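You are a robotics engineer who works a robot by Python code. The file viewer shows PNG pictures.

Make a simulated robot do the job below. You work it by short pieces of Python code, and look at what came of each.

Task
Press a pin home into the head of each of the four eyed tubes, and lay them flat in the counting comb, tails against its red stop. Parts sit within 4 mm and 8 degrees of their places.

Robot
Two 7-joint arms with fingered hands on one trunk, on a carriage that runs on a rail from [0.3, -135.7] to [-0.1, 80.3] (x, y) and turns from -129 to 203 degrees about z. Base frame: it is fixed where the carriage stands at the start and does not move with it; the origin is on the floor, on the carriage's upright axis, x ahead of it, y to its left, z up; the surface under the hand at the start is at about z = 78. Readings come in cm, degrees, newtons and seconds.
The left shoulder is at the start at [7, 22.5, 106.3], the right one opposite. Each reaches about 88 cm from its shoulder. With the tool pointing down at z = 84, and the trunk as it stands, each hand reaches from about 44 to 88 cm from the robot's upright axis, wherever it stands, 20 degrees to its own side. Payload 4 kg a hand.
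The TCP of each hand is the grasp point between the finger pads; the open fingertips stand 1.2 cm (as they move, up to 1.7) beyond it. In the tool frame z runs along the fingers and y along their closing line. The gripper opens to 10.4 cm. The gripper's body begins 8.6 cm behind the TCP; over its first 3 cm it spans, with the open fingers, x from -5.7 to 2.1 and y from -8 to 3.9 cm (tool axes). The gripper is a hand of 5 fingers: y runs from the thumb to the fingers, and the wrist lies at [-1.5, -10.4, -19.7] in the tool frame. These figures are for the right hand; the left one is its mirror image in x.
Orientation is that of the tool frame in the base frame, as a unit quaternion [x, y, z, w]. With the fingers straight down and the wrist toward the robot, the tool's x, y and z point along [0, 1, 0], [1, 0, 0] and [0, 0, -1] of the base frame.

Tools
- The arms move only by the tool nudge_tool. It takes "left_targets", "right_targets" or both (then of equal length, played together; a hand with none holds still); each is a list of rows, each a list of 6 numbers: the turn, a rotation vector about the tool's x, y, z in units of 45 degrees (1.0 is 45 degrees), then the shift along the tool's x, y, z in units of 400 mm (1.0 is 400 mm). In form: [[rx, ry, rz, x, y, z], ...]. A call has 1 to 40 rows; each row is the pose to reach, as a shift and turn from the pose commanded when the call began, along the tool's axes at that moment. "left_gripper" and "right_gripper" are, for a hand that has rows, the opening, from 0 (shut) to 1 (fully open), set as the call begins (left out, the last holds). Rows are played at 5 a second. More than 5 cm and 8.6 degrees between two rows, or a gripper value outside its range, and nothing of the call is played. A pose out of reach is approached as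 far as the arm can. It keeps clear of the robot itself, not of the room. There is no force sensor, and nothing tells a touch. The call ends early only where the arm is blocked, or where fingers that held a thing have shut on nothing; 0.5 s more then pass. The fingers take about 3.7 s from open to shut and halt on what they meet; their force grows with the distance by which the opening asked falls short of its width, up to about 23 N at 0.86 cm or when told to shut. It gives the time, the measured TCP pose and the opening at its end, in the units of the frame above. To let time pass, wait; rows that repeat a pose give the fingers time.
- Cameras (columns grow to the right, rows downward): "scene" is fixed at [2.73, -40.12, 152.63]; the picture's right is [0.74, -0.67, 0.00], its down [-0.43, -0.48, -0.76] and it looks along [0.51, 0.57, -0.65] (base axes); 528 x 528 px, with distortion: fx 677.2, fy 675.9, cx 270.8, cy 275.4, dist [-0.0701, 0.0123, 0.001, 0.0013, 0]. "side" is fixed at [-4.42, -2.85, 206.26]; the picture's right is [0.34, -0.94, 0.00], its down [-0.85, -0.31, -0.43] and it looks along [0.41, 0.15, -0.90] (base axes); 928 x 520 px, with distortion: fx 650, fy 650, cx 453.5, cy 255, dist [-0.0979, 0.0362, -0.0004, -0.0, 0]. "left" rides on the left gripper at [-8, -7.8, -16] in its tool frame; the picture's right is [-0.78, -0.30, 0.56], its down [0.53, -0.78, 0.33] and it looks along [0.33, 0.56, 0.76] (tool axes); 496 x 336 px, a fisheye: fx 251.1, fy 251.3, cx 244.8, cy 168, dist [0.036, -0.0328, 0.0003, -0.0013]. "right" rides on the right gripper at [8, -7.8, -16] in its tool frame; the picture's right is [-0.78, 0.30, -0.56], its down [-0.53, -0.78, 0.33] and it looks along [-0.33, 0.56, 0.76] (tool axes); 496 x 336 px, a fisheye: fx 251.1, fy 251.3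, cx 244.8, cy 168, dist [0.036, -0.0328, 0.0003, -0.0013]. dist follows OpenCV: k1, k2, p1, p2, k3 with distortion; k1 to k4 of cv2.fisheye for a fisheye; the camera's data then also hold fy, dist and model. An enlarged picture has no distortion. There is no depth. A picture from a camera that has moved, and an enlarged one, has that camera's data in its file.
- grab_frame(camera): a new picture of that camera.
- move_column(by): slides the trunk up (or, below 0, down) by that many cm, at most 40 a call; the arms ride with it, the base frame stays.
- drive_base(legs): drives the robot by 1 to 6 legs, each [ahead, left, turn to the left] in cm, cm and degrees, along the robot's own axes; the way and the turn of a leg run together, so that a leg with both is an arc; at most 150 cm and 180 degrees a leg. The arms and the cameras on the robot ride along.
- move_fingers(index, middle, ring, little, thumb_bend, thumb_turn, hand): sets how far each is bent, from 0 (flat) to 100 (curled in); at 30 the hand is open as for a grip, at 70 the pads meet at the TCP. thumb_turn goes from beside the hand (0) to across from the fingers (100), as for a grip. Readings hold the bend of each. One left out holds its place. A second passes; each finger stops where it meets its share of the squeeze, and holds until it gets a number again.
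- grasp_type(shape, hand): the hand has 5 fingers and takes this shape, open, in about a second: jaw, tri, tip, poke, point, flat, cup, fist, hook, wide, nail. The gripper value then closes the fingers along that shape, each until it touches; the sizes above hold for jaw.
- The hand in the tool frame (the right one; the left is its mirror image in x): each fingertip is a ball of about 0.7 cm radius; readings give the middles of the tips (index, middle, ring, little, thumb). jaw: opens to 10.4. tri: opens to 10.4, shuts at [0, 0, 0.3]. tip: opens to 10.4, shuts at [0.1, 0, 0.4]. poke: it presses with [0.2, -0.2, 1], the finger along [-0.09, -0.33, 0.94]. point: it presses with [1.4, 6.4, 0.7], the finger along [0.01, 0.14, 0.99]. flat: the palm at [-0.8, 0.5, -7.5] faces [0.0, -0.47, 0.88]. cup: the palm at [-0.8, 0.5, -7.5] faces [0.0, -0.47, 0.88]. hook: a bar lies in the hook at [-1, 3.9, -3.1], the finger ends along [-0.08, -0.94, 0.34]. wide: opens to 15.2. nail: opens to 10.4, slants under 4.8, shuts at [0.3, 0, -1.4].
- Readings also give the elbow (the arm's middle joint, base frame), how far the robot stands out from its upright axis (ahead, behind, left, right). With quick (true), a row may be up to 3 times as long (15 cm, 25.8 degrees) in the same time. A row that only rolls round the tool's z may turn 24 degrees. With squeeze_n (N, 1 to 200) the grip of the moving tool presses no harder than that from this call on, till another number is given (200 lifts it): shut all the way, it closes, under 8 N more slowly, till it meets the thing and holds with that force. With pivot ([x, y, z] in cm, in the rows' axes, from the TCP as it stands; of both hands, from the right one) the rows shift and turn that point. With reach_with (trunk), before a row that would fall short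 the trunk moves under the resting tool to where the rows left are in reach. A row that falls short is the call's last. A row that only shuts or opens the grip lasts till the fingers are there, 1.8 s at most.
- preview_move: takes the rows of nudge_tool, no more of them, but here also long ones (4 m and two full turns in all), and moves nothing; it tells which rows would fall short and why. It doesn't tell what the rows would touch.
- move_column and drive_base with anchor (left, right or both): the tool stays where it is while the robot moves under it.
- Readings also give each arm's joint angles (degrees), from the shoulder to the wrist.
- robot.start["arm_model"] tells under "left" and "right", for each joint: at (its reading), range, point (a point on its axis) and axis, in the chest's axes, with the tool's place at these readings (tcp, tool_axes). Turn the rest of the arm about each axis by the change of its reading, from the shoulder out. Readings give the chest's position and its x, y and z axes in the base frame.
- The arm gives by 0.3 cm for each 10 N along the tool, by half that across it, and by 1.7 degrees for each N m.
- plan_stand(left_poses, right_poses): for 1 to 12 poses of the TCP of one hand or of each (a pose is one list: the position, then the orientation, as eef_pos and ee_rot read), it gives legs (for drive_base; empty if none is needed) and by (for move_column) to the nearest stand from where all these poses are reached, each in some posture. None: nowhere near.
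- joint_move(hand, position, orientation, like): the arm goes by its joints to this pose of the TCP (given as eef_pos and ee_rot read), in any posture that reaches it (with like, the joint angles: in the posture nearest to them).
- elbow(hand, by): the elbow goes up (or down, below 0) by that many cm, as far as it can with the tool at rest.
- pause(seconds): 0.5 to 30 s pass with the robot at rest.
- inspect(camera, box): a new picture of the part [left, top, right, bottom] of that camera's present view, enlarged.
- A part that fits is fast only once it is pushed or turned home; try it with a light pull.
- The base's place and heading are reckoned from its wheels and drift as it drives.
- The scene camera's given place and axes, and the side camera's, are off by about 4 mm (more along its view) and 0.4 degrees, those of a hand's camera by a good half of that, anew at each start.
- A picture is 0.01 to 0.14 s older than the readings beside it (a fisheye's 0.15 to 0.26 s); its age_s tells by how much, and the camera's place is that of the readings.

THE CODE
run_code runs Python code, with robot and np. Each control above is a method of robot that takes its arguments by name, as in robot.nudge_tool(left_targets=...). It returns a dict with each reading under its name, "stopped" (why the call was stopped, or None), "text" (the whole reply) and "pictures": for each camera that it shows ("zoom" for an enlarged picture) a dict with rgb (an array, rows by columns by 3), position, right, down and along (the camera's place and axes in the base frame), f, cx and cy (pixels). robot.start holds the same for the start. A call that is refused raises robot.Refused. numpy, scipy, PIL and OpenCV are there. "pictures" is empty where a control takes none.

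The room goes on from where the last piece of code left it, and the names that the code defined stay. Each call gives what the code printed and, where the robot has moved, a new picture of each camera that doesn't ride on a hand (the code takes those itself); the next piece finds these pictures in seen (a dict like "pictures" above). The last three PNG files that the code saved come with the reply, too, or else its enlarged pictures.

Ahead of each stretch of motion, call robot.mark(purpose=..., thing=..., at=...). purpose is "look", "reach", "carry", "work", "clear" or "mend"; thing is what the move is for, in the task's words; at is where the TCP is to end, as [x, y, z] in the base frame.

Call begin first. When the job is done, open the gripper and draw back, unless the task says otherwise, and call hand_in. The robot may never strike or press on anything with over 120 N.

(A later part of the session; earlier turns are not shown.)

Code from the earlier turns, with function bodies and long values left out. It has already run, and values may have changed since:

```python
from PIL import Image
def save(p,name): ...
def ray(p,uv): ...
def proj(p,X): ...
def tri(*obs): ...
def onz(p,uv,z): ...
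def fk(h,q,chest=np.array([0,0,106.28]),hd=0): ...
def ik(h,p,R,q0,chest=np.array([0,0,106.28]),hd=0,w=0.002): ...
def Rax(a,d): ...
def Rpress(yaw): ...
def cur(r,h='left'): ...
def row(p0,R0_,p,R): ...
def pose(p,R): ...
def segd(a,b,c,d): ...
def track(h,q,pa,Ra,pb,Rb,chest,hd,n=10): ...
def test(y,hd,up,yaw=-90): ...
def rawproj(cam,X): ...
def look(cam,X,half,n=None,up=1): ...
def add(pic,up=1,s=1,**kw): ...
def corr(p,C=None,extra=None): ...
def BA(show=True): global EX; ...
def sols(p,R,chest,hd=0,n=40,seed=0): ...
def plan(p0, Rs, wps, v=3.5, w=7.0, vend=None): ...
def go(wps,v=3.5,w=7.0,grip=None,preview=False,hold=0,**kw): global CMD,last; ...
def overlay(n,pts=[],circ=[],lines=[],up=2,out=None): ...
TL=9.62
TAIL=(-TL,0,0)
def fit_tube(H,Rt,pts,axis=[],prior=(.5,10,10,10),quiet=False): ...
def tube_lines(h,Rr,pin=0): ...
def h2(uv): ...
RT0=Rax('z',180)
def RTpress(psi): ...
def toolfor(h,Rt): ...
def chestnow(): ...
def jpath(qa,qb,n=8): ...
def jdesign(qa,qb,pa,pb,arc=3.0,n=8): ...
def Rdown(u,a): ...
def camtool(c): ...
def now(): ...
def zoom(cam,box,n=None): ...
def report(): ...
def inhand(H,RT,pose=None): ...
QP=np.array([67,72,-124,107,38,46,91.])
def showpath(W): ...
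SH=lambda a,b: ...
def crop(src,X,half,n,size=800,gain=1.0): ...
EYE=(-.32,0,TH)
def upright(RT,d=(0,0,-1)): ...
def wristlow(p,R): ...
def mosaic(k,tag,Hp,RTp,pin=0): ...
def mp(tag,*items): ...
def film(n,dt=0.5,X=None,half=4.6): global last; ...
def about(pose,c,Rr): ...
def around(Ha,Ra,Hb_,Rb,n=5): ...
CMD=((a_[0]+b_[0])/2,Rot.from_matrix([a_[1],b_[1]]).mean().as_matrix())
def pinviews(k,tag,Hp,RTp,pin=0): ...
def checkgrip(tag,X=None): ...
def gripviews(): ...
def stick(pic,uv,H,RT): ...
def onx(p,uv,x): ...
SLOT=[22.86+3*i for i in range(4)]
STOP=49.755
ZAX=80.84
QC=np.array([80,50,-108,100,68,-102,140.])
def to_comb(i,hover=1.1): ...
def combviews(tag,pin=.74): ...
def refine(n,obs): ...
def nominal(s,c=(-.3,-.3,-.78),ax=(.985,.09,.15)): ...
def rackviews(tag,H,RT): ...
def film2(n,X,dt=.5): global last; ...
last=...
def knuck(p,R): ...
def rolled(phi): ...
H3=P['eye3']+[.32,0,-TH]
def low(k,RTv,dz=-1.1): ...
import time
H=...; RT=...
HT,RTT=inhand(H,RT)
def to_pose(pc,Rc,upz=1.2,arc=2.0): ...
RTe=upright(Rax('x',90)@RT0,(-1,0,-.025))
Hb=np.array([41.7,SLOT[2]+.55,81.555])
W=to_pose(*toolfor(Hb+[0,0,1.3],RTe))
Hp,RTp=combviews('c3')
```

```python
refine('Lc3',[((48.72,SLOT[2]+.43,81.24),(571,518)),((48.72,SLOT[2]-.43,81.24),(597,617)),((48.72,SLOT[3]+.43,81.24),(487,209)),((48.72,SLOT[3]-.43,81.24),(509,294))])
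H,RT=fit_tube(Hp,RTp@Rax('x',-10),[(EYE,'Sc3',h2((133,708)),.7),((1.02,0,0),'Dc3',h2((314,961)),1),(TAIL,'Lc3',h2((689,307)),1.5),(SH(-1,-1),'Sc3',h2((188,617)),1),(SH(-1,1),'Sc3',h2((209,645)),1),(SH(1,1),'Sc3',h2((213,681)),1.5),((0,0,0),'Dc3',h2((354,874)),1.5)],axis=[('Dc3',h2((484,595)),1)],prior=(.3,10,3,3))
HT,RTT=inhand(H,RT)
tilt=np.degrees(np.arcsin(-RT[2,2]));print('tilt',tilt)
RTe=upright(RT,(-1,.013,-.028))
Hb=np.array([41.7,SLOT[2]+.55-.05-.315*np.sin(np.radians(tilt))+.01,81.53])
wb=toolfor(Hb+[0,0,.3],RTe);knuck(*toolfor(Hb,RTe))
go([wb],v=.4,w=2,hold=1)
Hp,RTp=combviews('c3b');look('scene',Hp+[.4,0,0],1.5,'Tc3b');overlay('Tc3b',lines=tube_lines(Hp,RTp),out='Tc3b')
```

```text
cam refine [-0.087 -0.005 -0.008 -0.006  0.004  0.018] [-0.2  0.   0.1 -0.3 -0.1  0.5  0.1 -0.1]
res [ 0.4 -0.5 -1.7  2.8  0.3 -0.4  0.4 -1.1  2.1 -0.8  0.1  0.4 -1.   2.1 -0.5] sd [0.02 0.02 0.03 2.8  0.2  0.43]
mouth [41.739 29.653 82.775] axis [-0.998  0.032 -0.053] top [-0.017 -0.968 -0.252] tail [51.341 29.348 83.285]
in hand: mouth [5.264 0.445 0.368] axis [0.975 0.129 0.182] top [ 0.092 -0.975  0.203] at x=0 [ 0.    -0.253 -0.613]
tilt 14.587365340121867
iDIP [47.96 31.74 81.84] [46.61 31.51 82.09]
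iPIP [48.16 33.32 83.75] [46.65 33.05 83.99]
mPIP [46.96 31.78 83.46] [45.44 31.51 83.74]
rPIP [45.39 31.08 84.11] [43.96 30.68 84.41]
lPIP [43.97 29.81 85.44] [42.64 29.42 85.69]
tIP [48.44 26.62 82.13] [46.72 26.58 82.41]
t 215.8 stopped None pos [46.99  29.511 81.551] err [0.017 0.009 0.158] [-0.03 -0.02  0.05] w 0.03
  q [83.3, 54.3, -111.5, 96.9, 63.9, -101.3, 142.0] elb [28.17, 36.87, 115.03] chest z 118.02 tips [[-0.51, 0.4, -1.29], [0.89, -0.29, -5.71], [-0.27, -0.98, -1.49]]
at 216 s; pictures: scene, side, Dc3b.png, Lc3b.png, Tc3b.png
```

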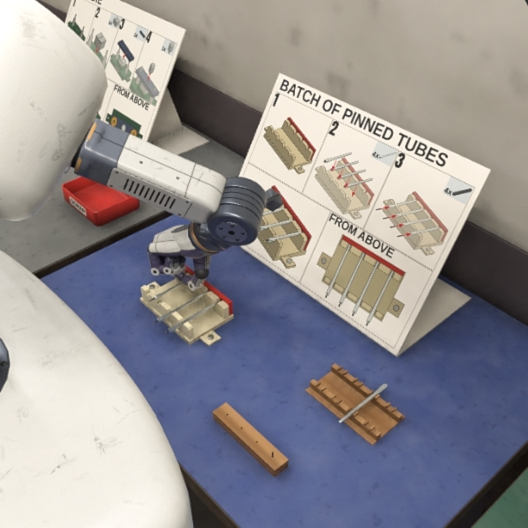

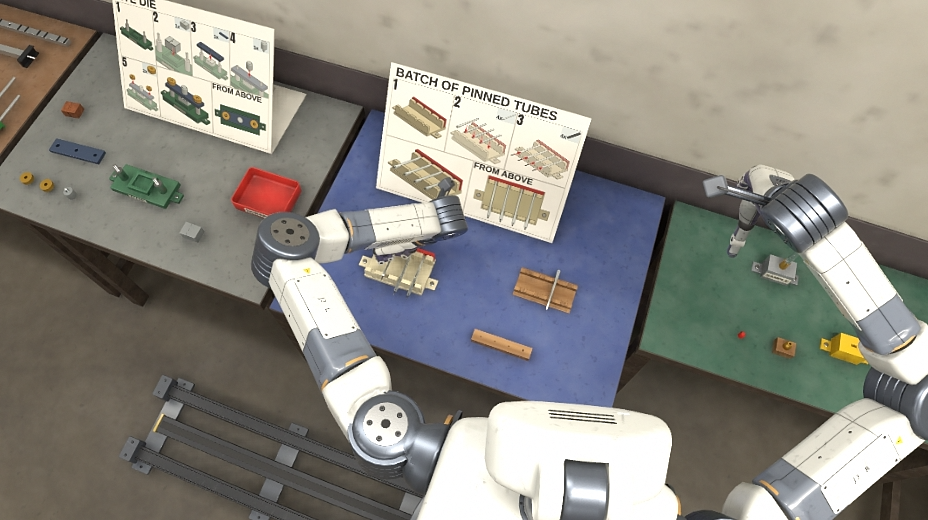

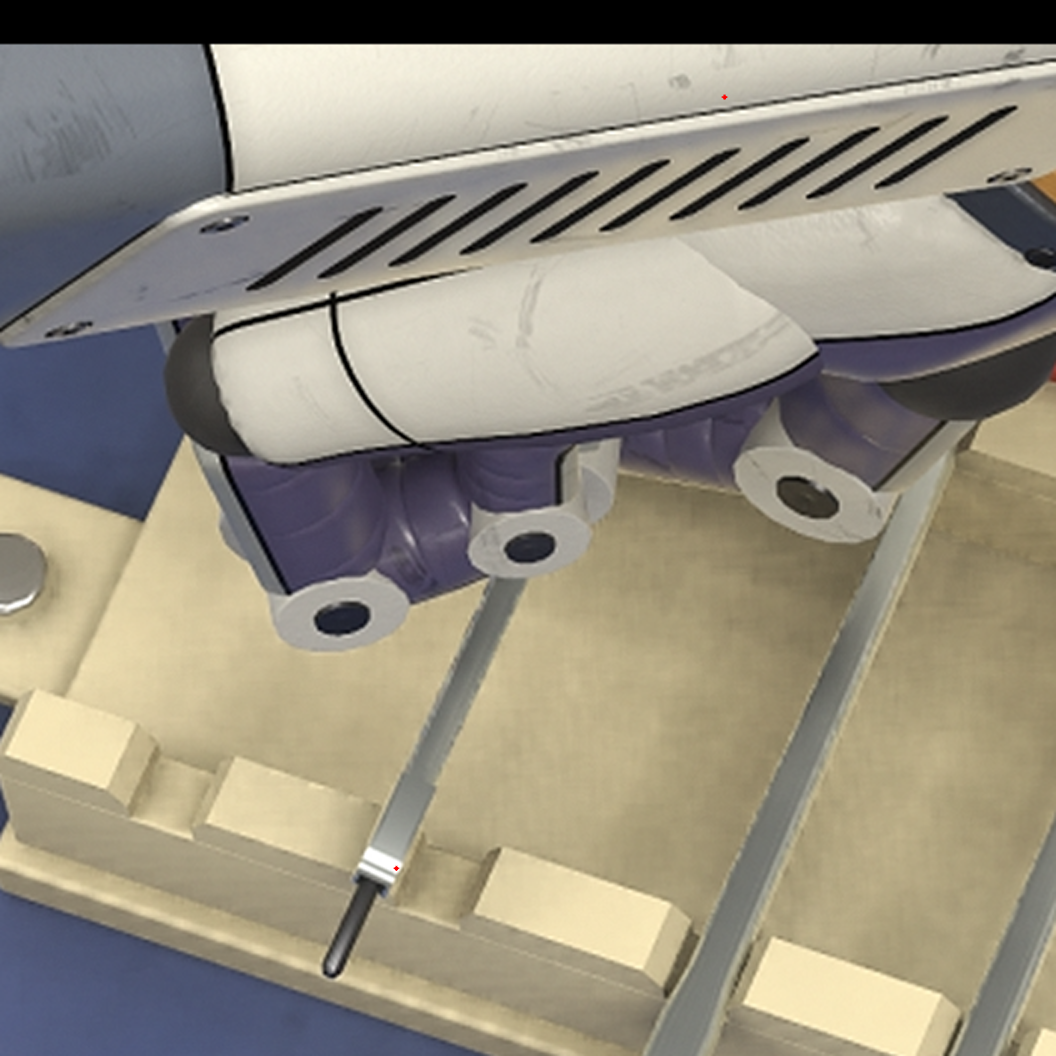

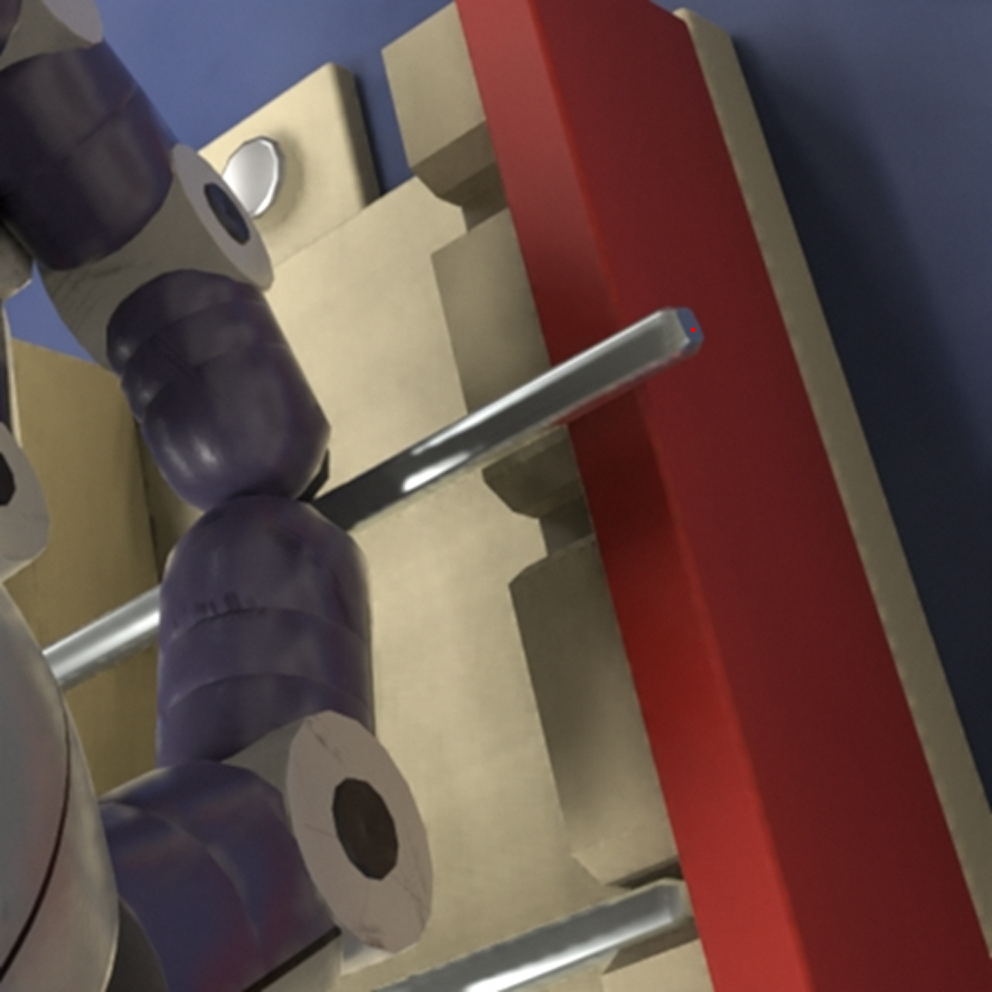

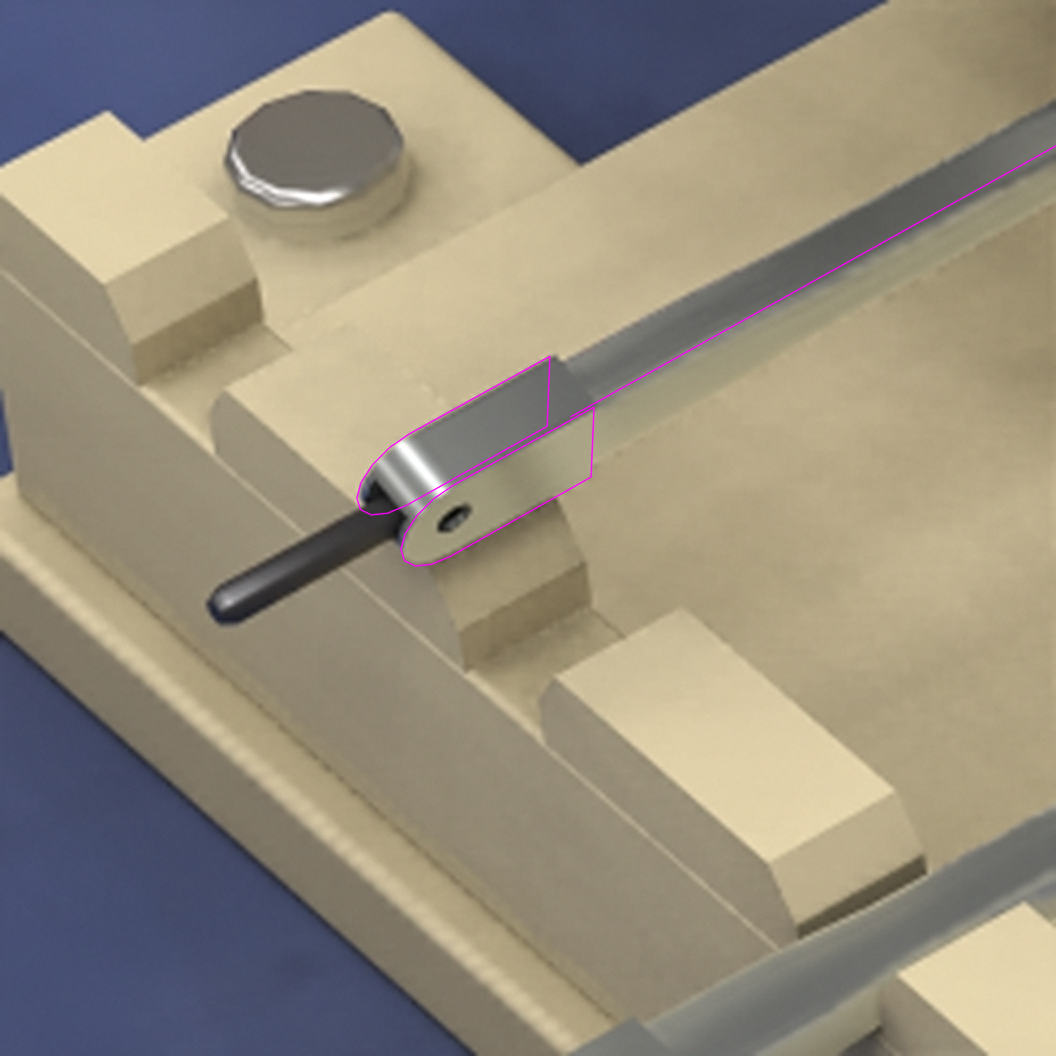

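```python
go([(CMD[0]+[0,0,-.29],CMD[1])],v=.15)
a=look('scene',[42.2,29,81.2],1.6)['rgb']
go([CMD],grip=0.135,hold=2)
time.sleep(.5)
b=look('scene',[42.2,29,81.2],1.6)['rgb']
Image.fromarray(np.hstack([a,b])).save('tip.png')
Hq=np.array([41.7,SLOT[2],80.80]);RTq=upright(RT0,(-1,.0,-.11))
look('scene',Hq-4.5*RTq[:,0],5.3,'Sc3k');look('left',Hq-7.2*RTq[:,0],3.8,'Lc3k')
for n in 'SL': overlay(n+'c3k',lines=tube_lines(Hq,RTq),out=n+'c3k')
```

```text
t 216.4 stopped None pos [47.023 29.481 81.159] err [ 0.05  -0.02   0.056] [0.   0.   0.14] w 0.03
  q [83.0, 54.1, -111.6, 96.6, 63.7, -101.0, 142.1] elb [28.29, 36.92, 114.71] chest z 118.02 tips [[-0.48, 0.42, -1.43], [0.89, -0.29, -5.71], [-0.27, -0.98, -1.49]]
t 218.2 stopped None pos [47.031 29.477 81.109] err [ 0.058 -0.024  0.006] [-0.03  0.02  0.12] w 1.45
  q [82.9, 54.1, -111.6, 96.6, 63.7, -101.0, 142.1] elb [28.29, 36.92, 114.71] chest z 118.02 tips [[-0.39, 1.42, -1.46], [0.85, -0.38, -4.78], [-0.27, -1.43, -1.49]]
at 218 s; pictures: scene, side, tip.png, Sc3k.png, Lc3k.png
```

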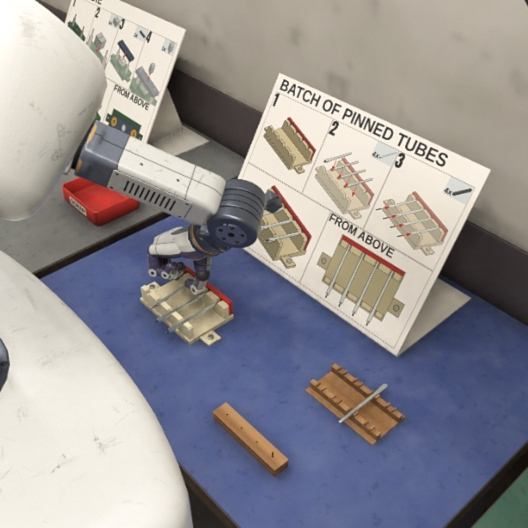

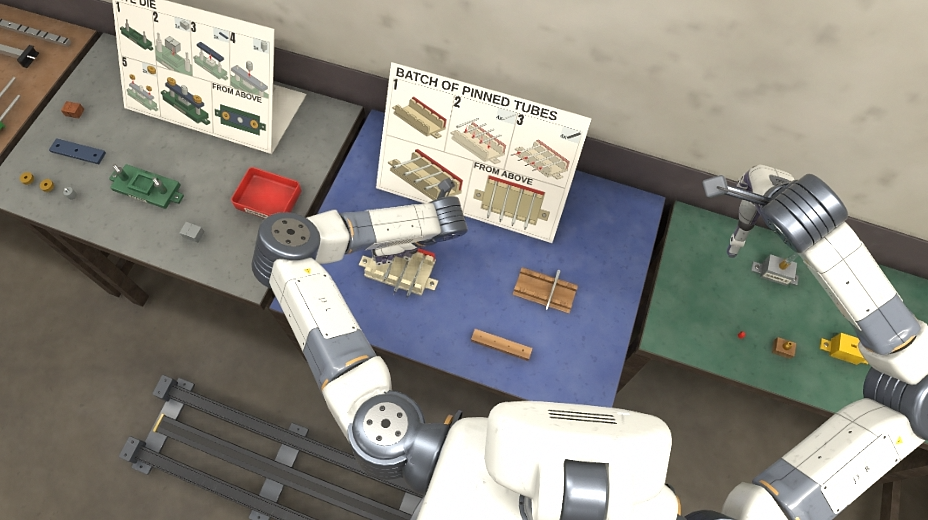

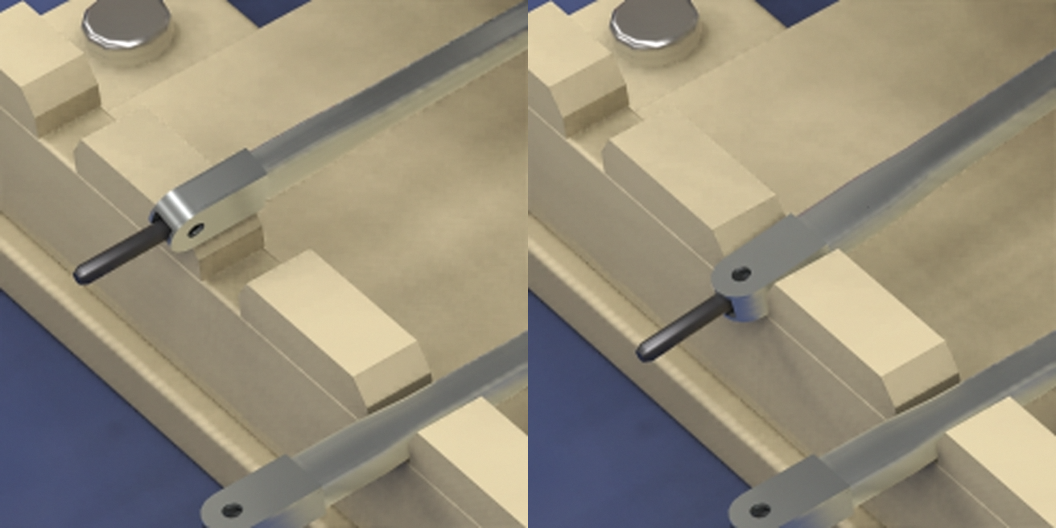

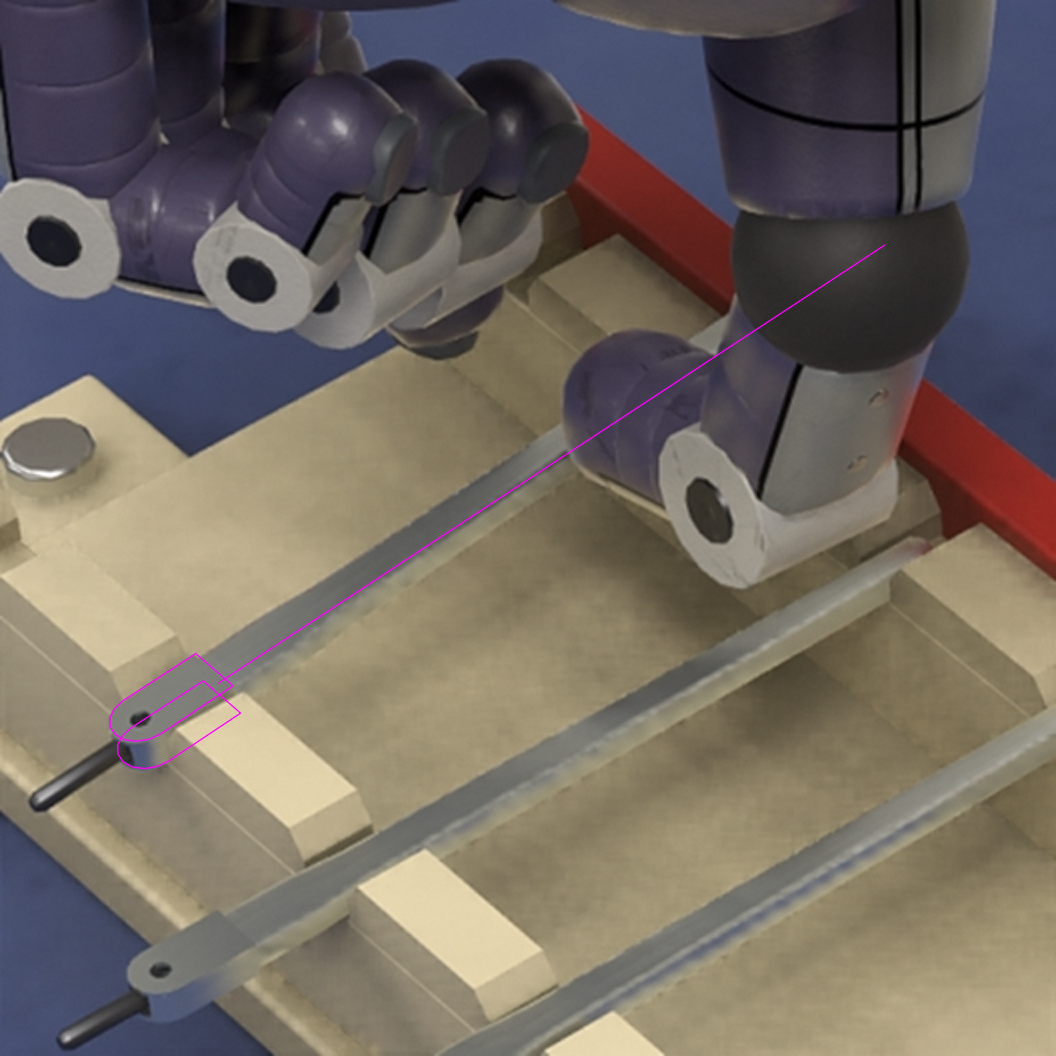

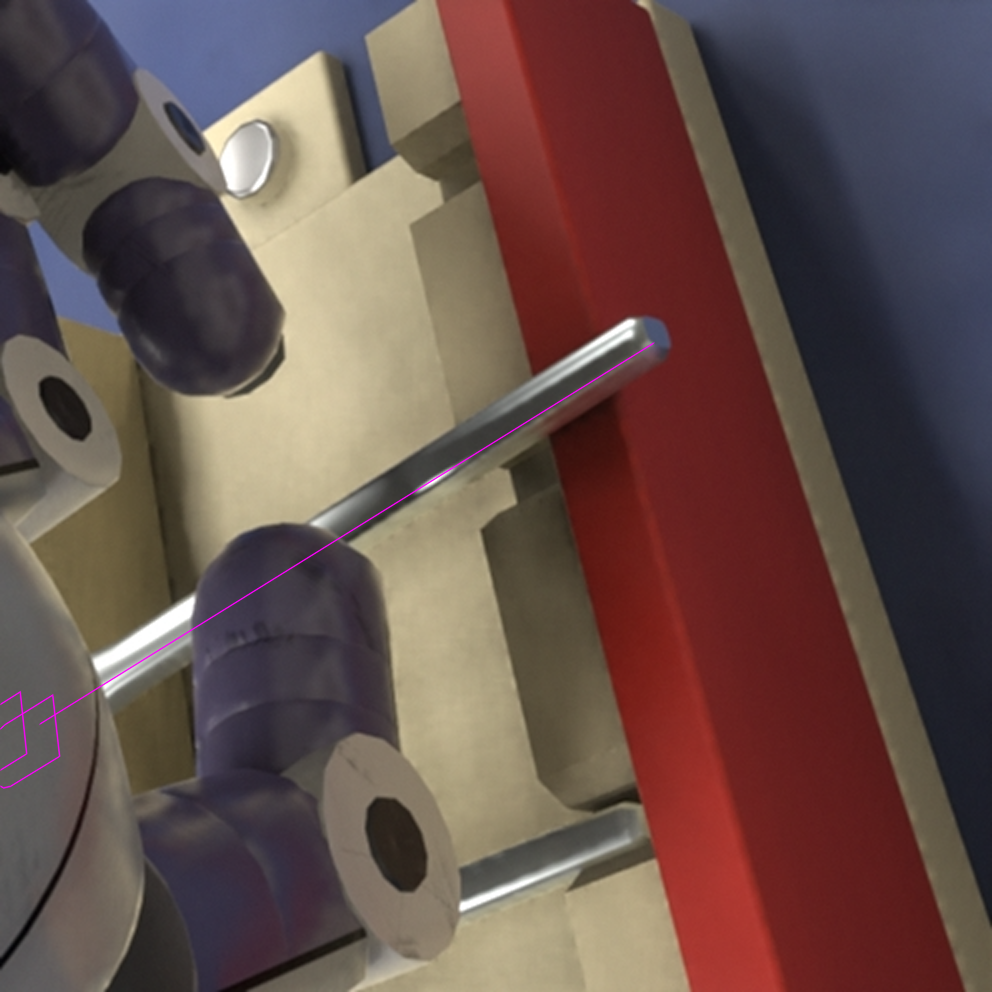

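```python
HT,RTT=nominal(5.2,c=(-.3,-.3,-.78),ax=(.985,.09,.13))
wg=toolfor(Hq,RTq)
robot.mark(purpose='reach',thing='third eyed tube',at=[float(x) for x in wg[0]])
go([wg],v=.35,w=2.5)
go([CMD],grip=0.0,squeeze_n=5)
rackviews('c3l',Hq,RTq)
```

```text
t 219.8 stopped None pos [46.532 29.032 80.529] err [ 0.006 -0.091 -0.064] [0.03 0.19 0.26] w 1.45
  q [82.0, 59.3, -110.9, 103.6, 58.5, -95.0, 146.3] elb [25.8, 38.47, 114.47] chest z 118.02 tips [[-0.39, 1.42, -1.46], [0.85, -0.38, -4.78], [-0.27, -1.43, -1.49]]
t 221.2 stopped None pos [46.425 29.042 80.652] err [-0.102 -0.081  0.059] [-0.01  0.18  0.19] w 0.09
  q [82.1, 59.4, -110.9, 103.7, 58.5, -95.2, 146.3] elb [25.55, 38.69, 114.62] chest z 118.02 tips [[-0.46, 0.44, -1.33], [0.96, -0.26, -5.21], [-0.29, -1.11, -1.47]]
at 221 s; pictures: scene, side, Sc3l.png, Lc3l.png
```

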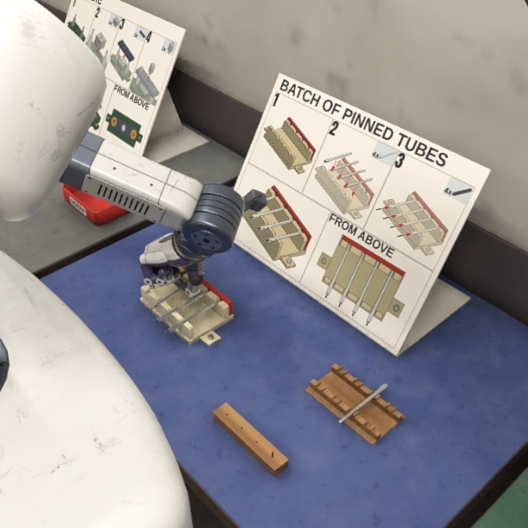

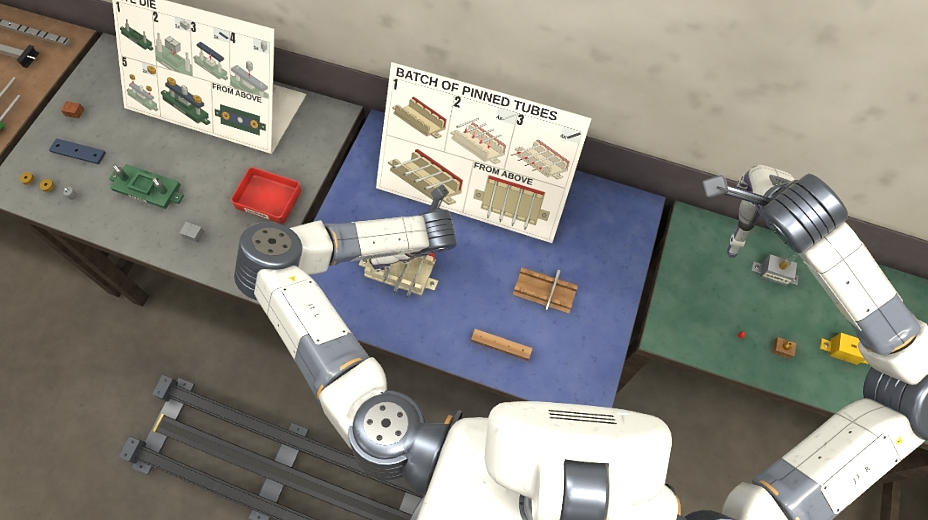

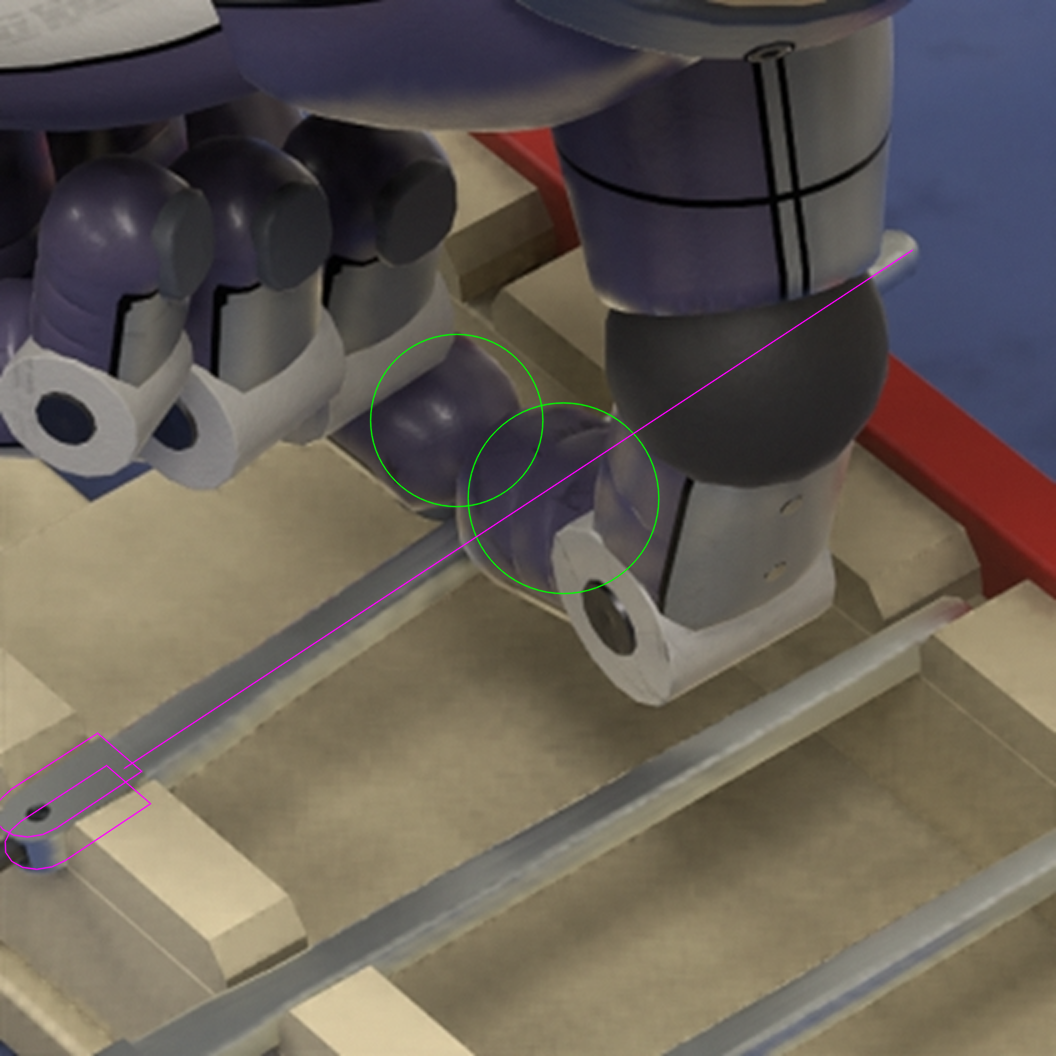

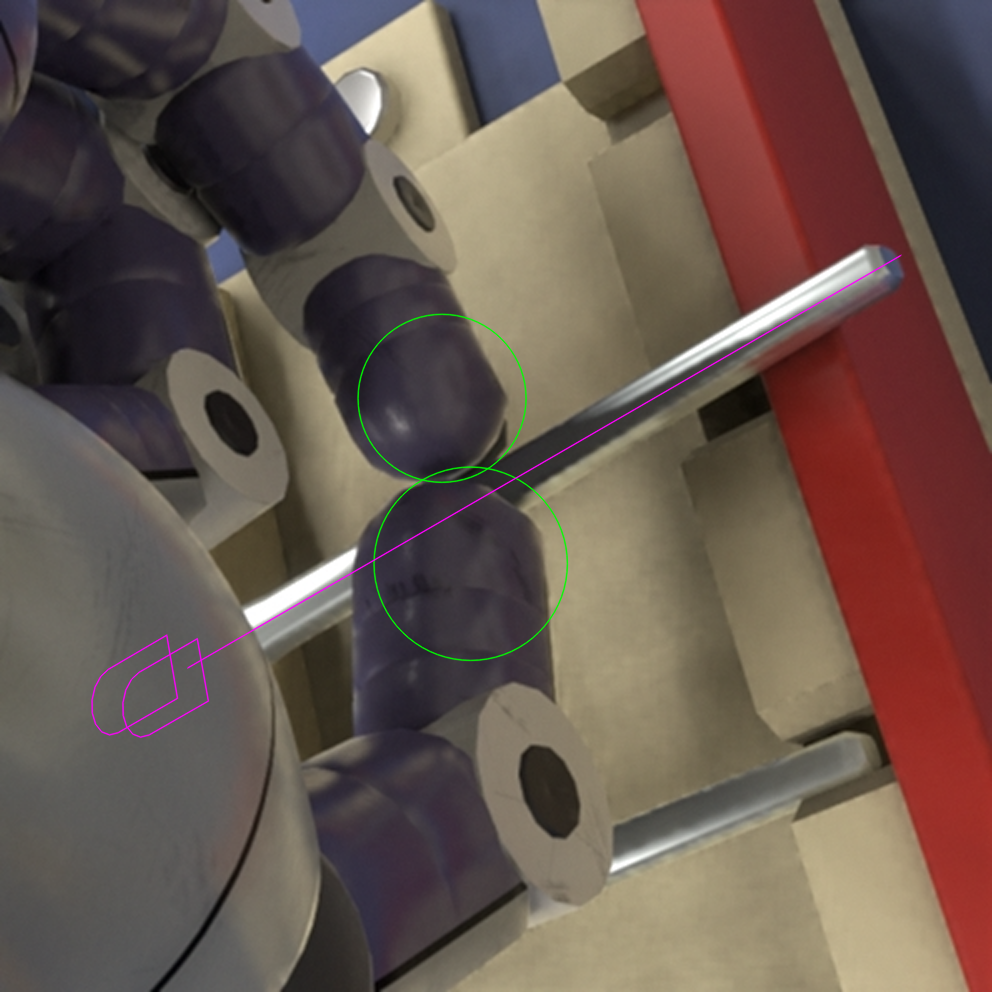

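```python
HT,RTT=inhand(Hq,RTq); Hc=np.array([STOP-.33-TL,SLOT[2]+.02,ZAX])
W=[toolfor(np.array(Hq)+[-.4,0,.15],RTq),toolfor(Hc+[0,0,.03],upright(RT0,(-1,0,-.105))),toolfor(Hc+[0,0,.02],RT0)]
print(CMD[0],[w[0] for w in W])
robot.mark(purpose='carry',thing='eyed tube',at=[float(v) for v in W[-1][0]])
go(W,v=.4,w=2,hold=1); combviews('c3m')
```

```text
in hand: mouth [ 4.834  0.169 -0.102] axis [0.987 0.09  0.13 ] top [ 0.131 -0.    -0.991] at x=0 [ 0.    -0.273 -0.74 ]
[46.527 29.123 80.592] [array([46.127, 29.123, 80.742]), array([44.631, 29.143, 80.639]), array([44.58 , 29.143, 80.126])]
t 223.6 stopped None pos [44.636 29.113 80.169] err [ 0.055 -0.029  0.043] [0.08 0.03 0.16] w 0.05
  q [81.2, 58.7, -110.6, 102.6, 62.0, -98.0, 143.1] elb [25.99, 38.36, 114.43] chest z 118.02 tips [[-0.39, 0.57, -1.33], [0.78, -0.25, -5.68], [-0.29, -1.11, -1.47]]
at 224 s; pictures: scene, side, Sc3m.png, Dc3m.png, Lc3m.png
```

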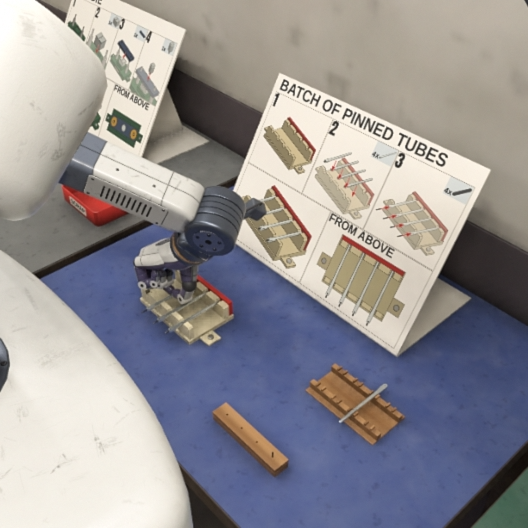

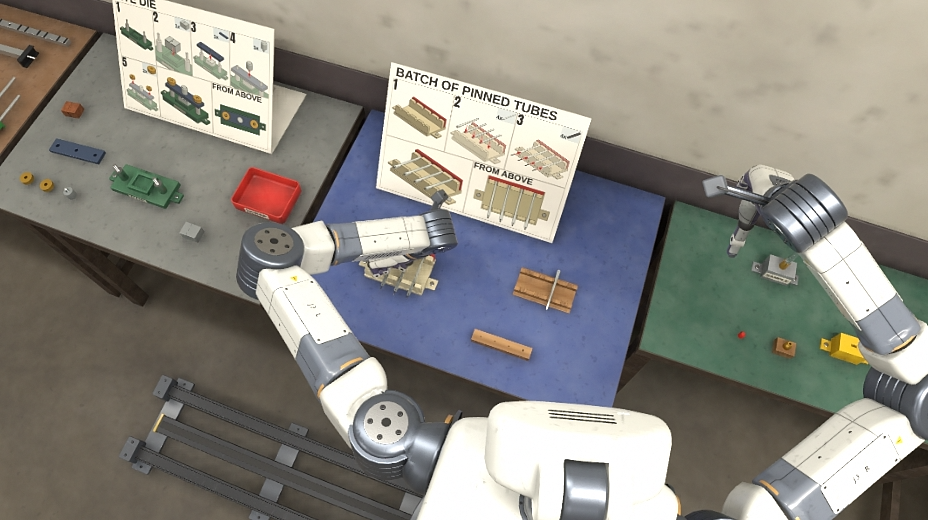

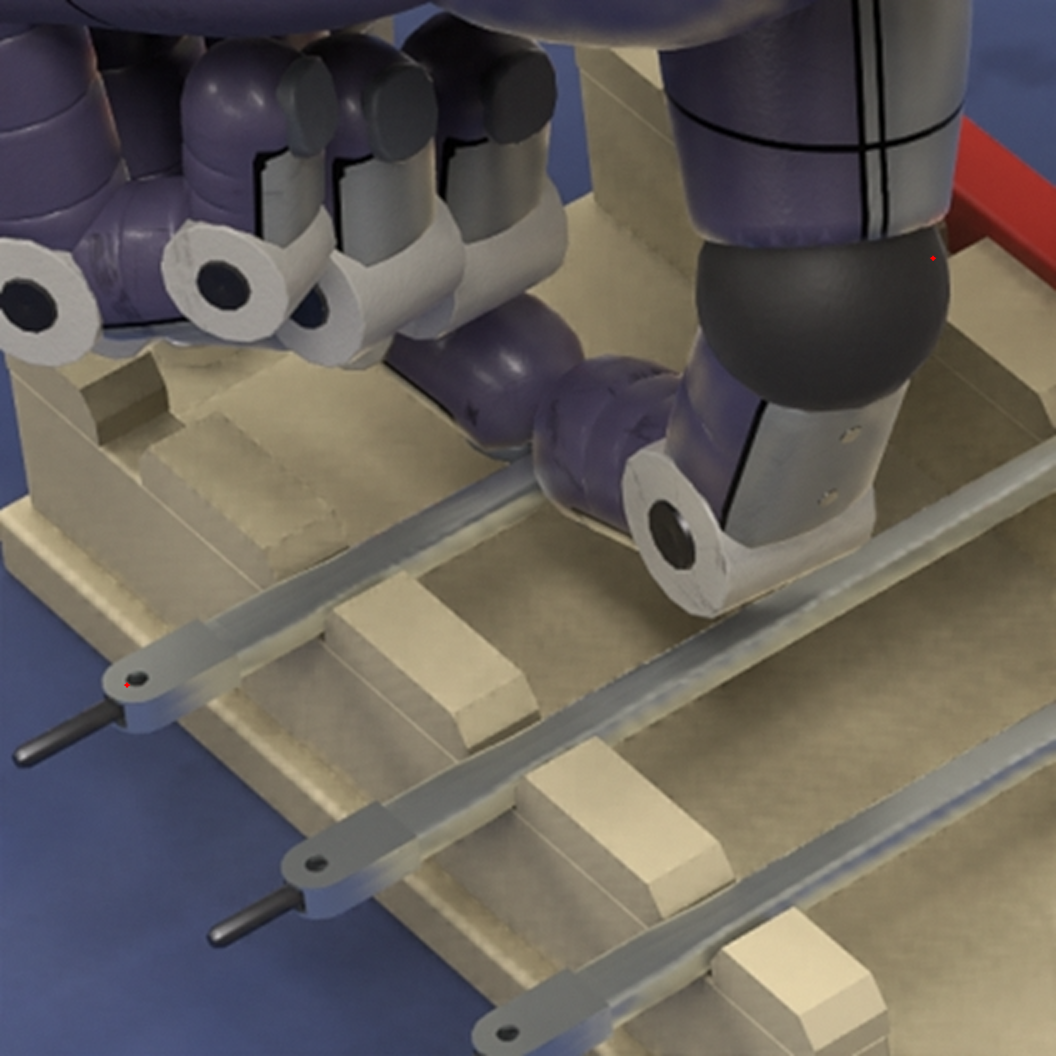

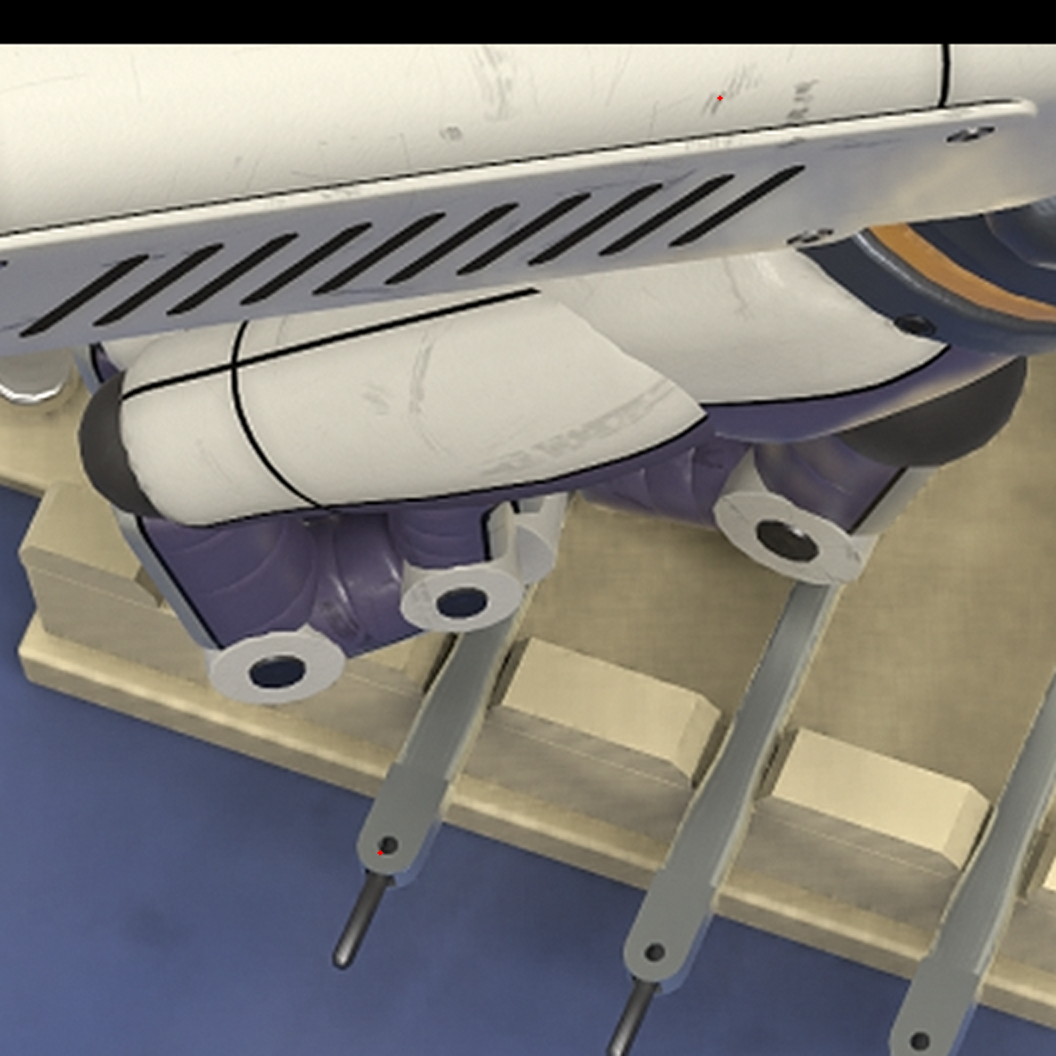

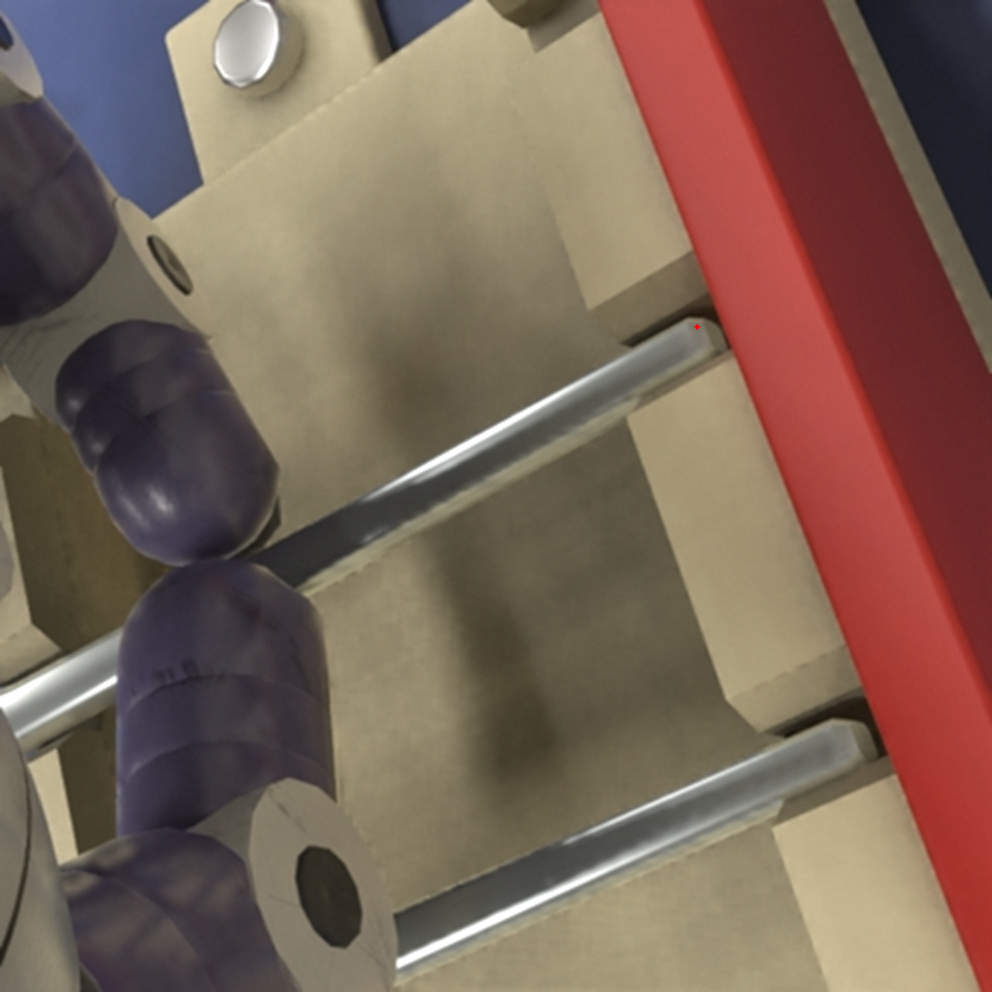

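```python
robot.mark(purpose='clear',thing='eyed tube',at=[float(v) for v in CMD[0]+[0,0,2.5]])
go([CMD],grip=0.135); go([(CMD[0]+[0,0,2.5],CMD[1])],v=.9)
import inspect as _i
print(H3,QP,QC)
look('scene',[44.5,27,81],7,'Sc3n'); look('scene',[52,-5.1,79.6],6,'Sr4'); look('side',[52,-5.1,79.6],6,'Dr4')
```

```text
t 224.9 stopped None pos [44.626 29.098 80.15 ] err [ 0.046 -0.045  0.024] [0.1  0.12 0.12] w 1.37
  q [81.2, 58.7, -110.6, 102.6, 62.0, -98.0, 143.0] elb [26.0, 38.6, 114.25] chest z 118.02 tips [[-0.26, 1.56, -1.31], [0.84, -0.29, -4.99], [-0.24, -1.49, -1.5]]
t 226.3 stopped None pos [44.532 29.123 82.626] err [-0.048 -0.02  -0.   ] [0.07 0.18 0.2 ] w 1.38
  q [83.4, 60.2, -109.1, 104.8, 63.1, -101.0, 141.9] elb [25.02, 39.05, 114.99] chest z 118.02 tips [[-0.26, 1.56, -1.31], [0.8, -0.27, -4.67], [-0.24, -1.49, -1.5]]
[56.724 -5.133 79.608] [  67.   72. -124.  107.   38.   46.   91.] [  80.   50. -108.  100.   68. -102.  140.]
at 226 s; pictures: scene, side, Sc3n.png, Sr4.png, Dr4.png
```

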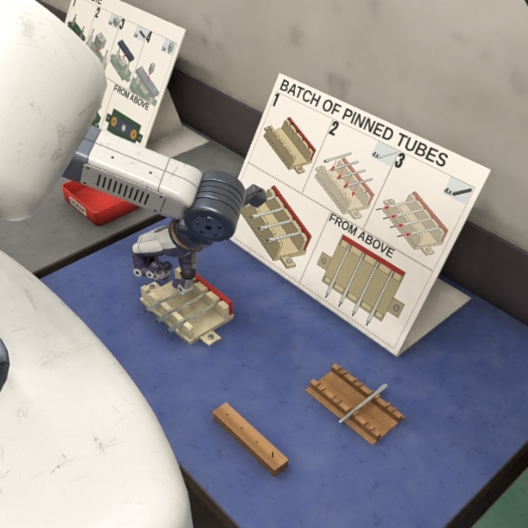

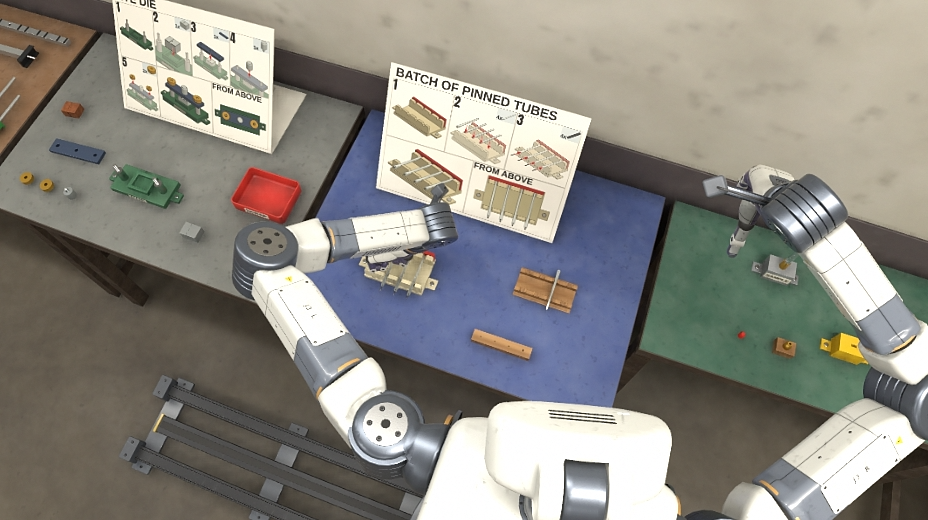

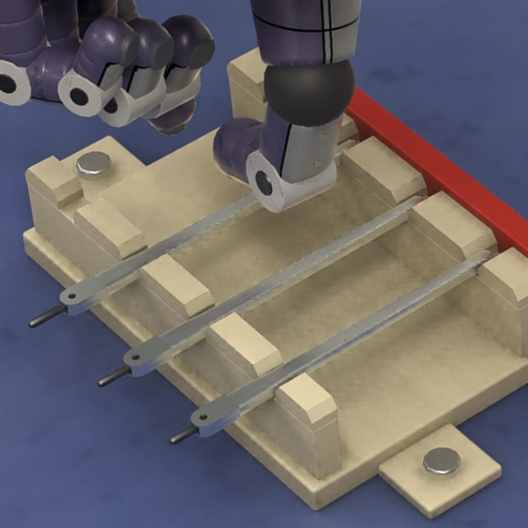

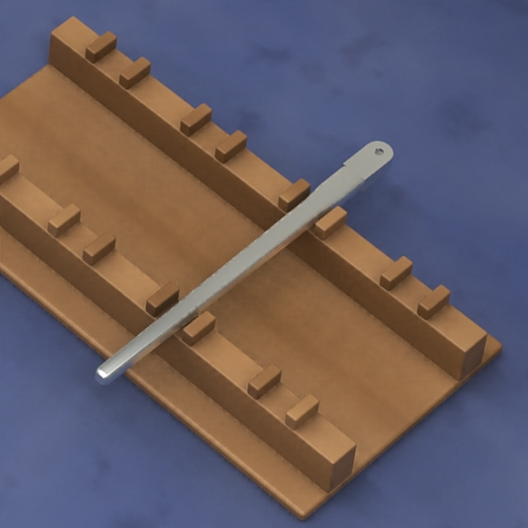

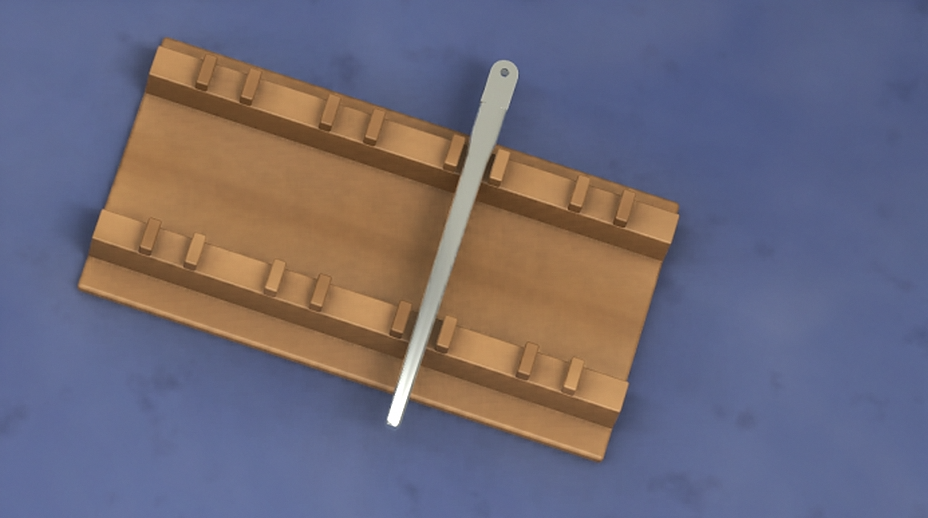

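```python
RT3=np.eye(3)
for n in ('Sr4','Dr4'):
    crop(n,[52,-5.1,79.6],5.6,'x'+n,1000,1.0) 
    overlay('x'+n,lines=tube_lines(H3,RT3),out='o'+n)
HT,RTT=nominal(5.5,c=(-.3,-.3,-.82))
pg,Rg=toolfor(H3,RT3)
qn=ik('left',*CMD,np.array(last['left_joint angles']),chestnow())[0]
qb,e=ik('left',pg+[0,0,3],Rg,np.array([52,39,-71,98,76,-51,-45.]),chestnow());print(qn,qb,e)
W=jdesign(qn,qb,CMD[0],pg+[0,0,3],arc=4)+[(pg+[0,0,3],Rg),(pg+[0,0,.9],Rg)]
showpath(W);go(W,v=3,w=8,preview=True)
print(pg,Rg.round(2))
```

```text
[  83.376   60.505 -109.172  105.133   62.891 -100.814  141.835] [ 53.94   39.088 -70.138  99.879  75.68  -54.507 -36.129] 0.00016754451325469812
[45.5 24.8 84.3] mouth [40.8 26.5 85.4] palm [42.2 27.6 93.2] cam [55.2 17.1 99.3] wr [ 46.7  18.  105.5]
[46.4 20.5 85.4] mouth [42.8 24.1 86.4] palm [45.4 25.5 93.9] cam [ 53.8  11.7 101.2] wr [ 47.   16.7 107.4]
[47.2 16.2 86.1] mouth [45.5 21.  86.6] palm [48.8 22.1 93.9] cam [ 51.4   6.9 102.7] wr [ 47.5  14.9 108.4]
[48.1 11.9 86.2] mouth [48.5 17.  86.3] palm [52.  17.4 93.5] cam [ 48.3   3.5 103.9] wr [ 48.   12.9 108.5]
[49.   7.6 85.9] mouth [51.4 12.1 85.5] palm [54.5 11.8 92.9] cam [ 45.1   1.6 104.1] wr [ 48.5  10.8 108. ]
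[49.9  3.2 85. ] mouth [53.8  6.5 84.7] palm [56.   5.9 92.4] cam [ 42.6   1.1 103. ] wr [ 48.9   8.7 106.7]
[50.8 -1.1 83.7] mouth [55.6  0.6 83.7] palm [56.5  0.1 91.7] cam [ 41.1   1.3 100.5] wr [ 49.1   6.8 104.5]
[51.7 -5.4 81.8] mouth [56.7 -5.1 82.6] palm [56.2 -5.  90.6] cam [40.7  1.4 96.5] wr [ 49.3   4.8 101.5]
[51.7 -5.4 79.7] mouth [56.7 -5.1 80.5] palm [56.2 -5.  88.5] cam [40.7  1.4 94.4] wr [49.3  4.8 99.4]
27 left hand would fall short: row 26, 27 (row 26: joint 3, 7 at its end (1 is at the shoulder); short by 0.5 cm and 141.0 degrees; another posture of the arm reaches the last pose; with reach_with the robot looks for a place from which the rows are in reach)
left fingertips at the last pose, as now bent (base frame): [[51.3, -6.9, 80.9], [51.7, -5.1, 84.5], [53.2, -4.6, 85.6], [54.3, -4.4, 86.4], [51.1, -3.9, 81.2]]
[51.67  -5.394 78.843] [[ 0.98  0.09  0.15]
 [ 0.09 -1.    0.01]
 [ 0.15  0.   -0.99]]
at 226 s; pictures: scene, side, oSr4.png, xDr4.png, oDr4.png
```

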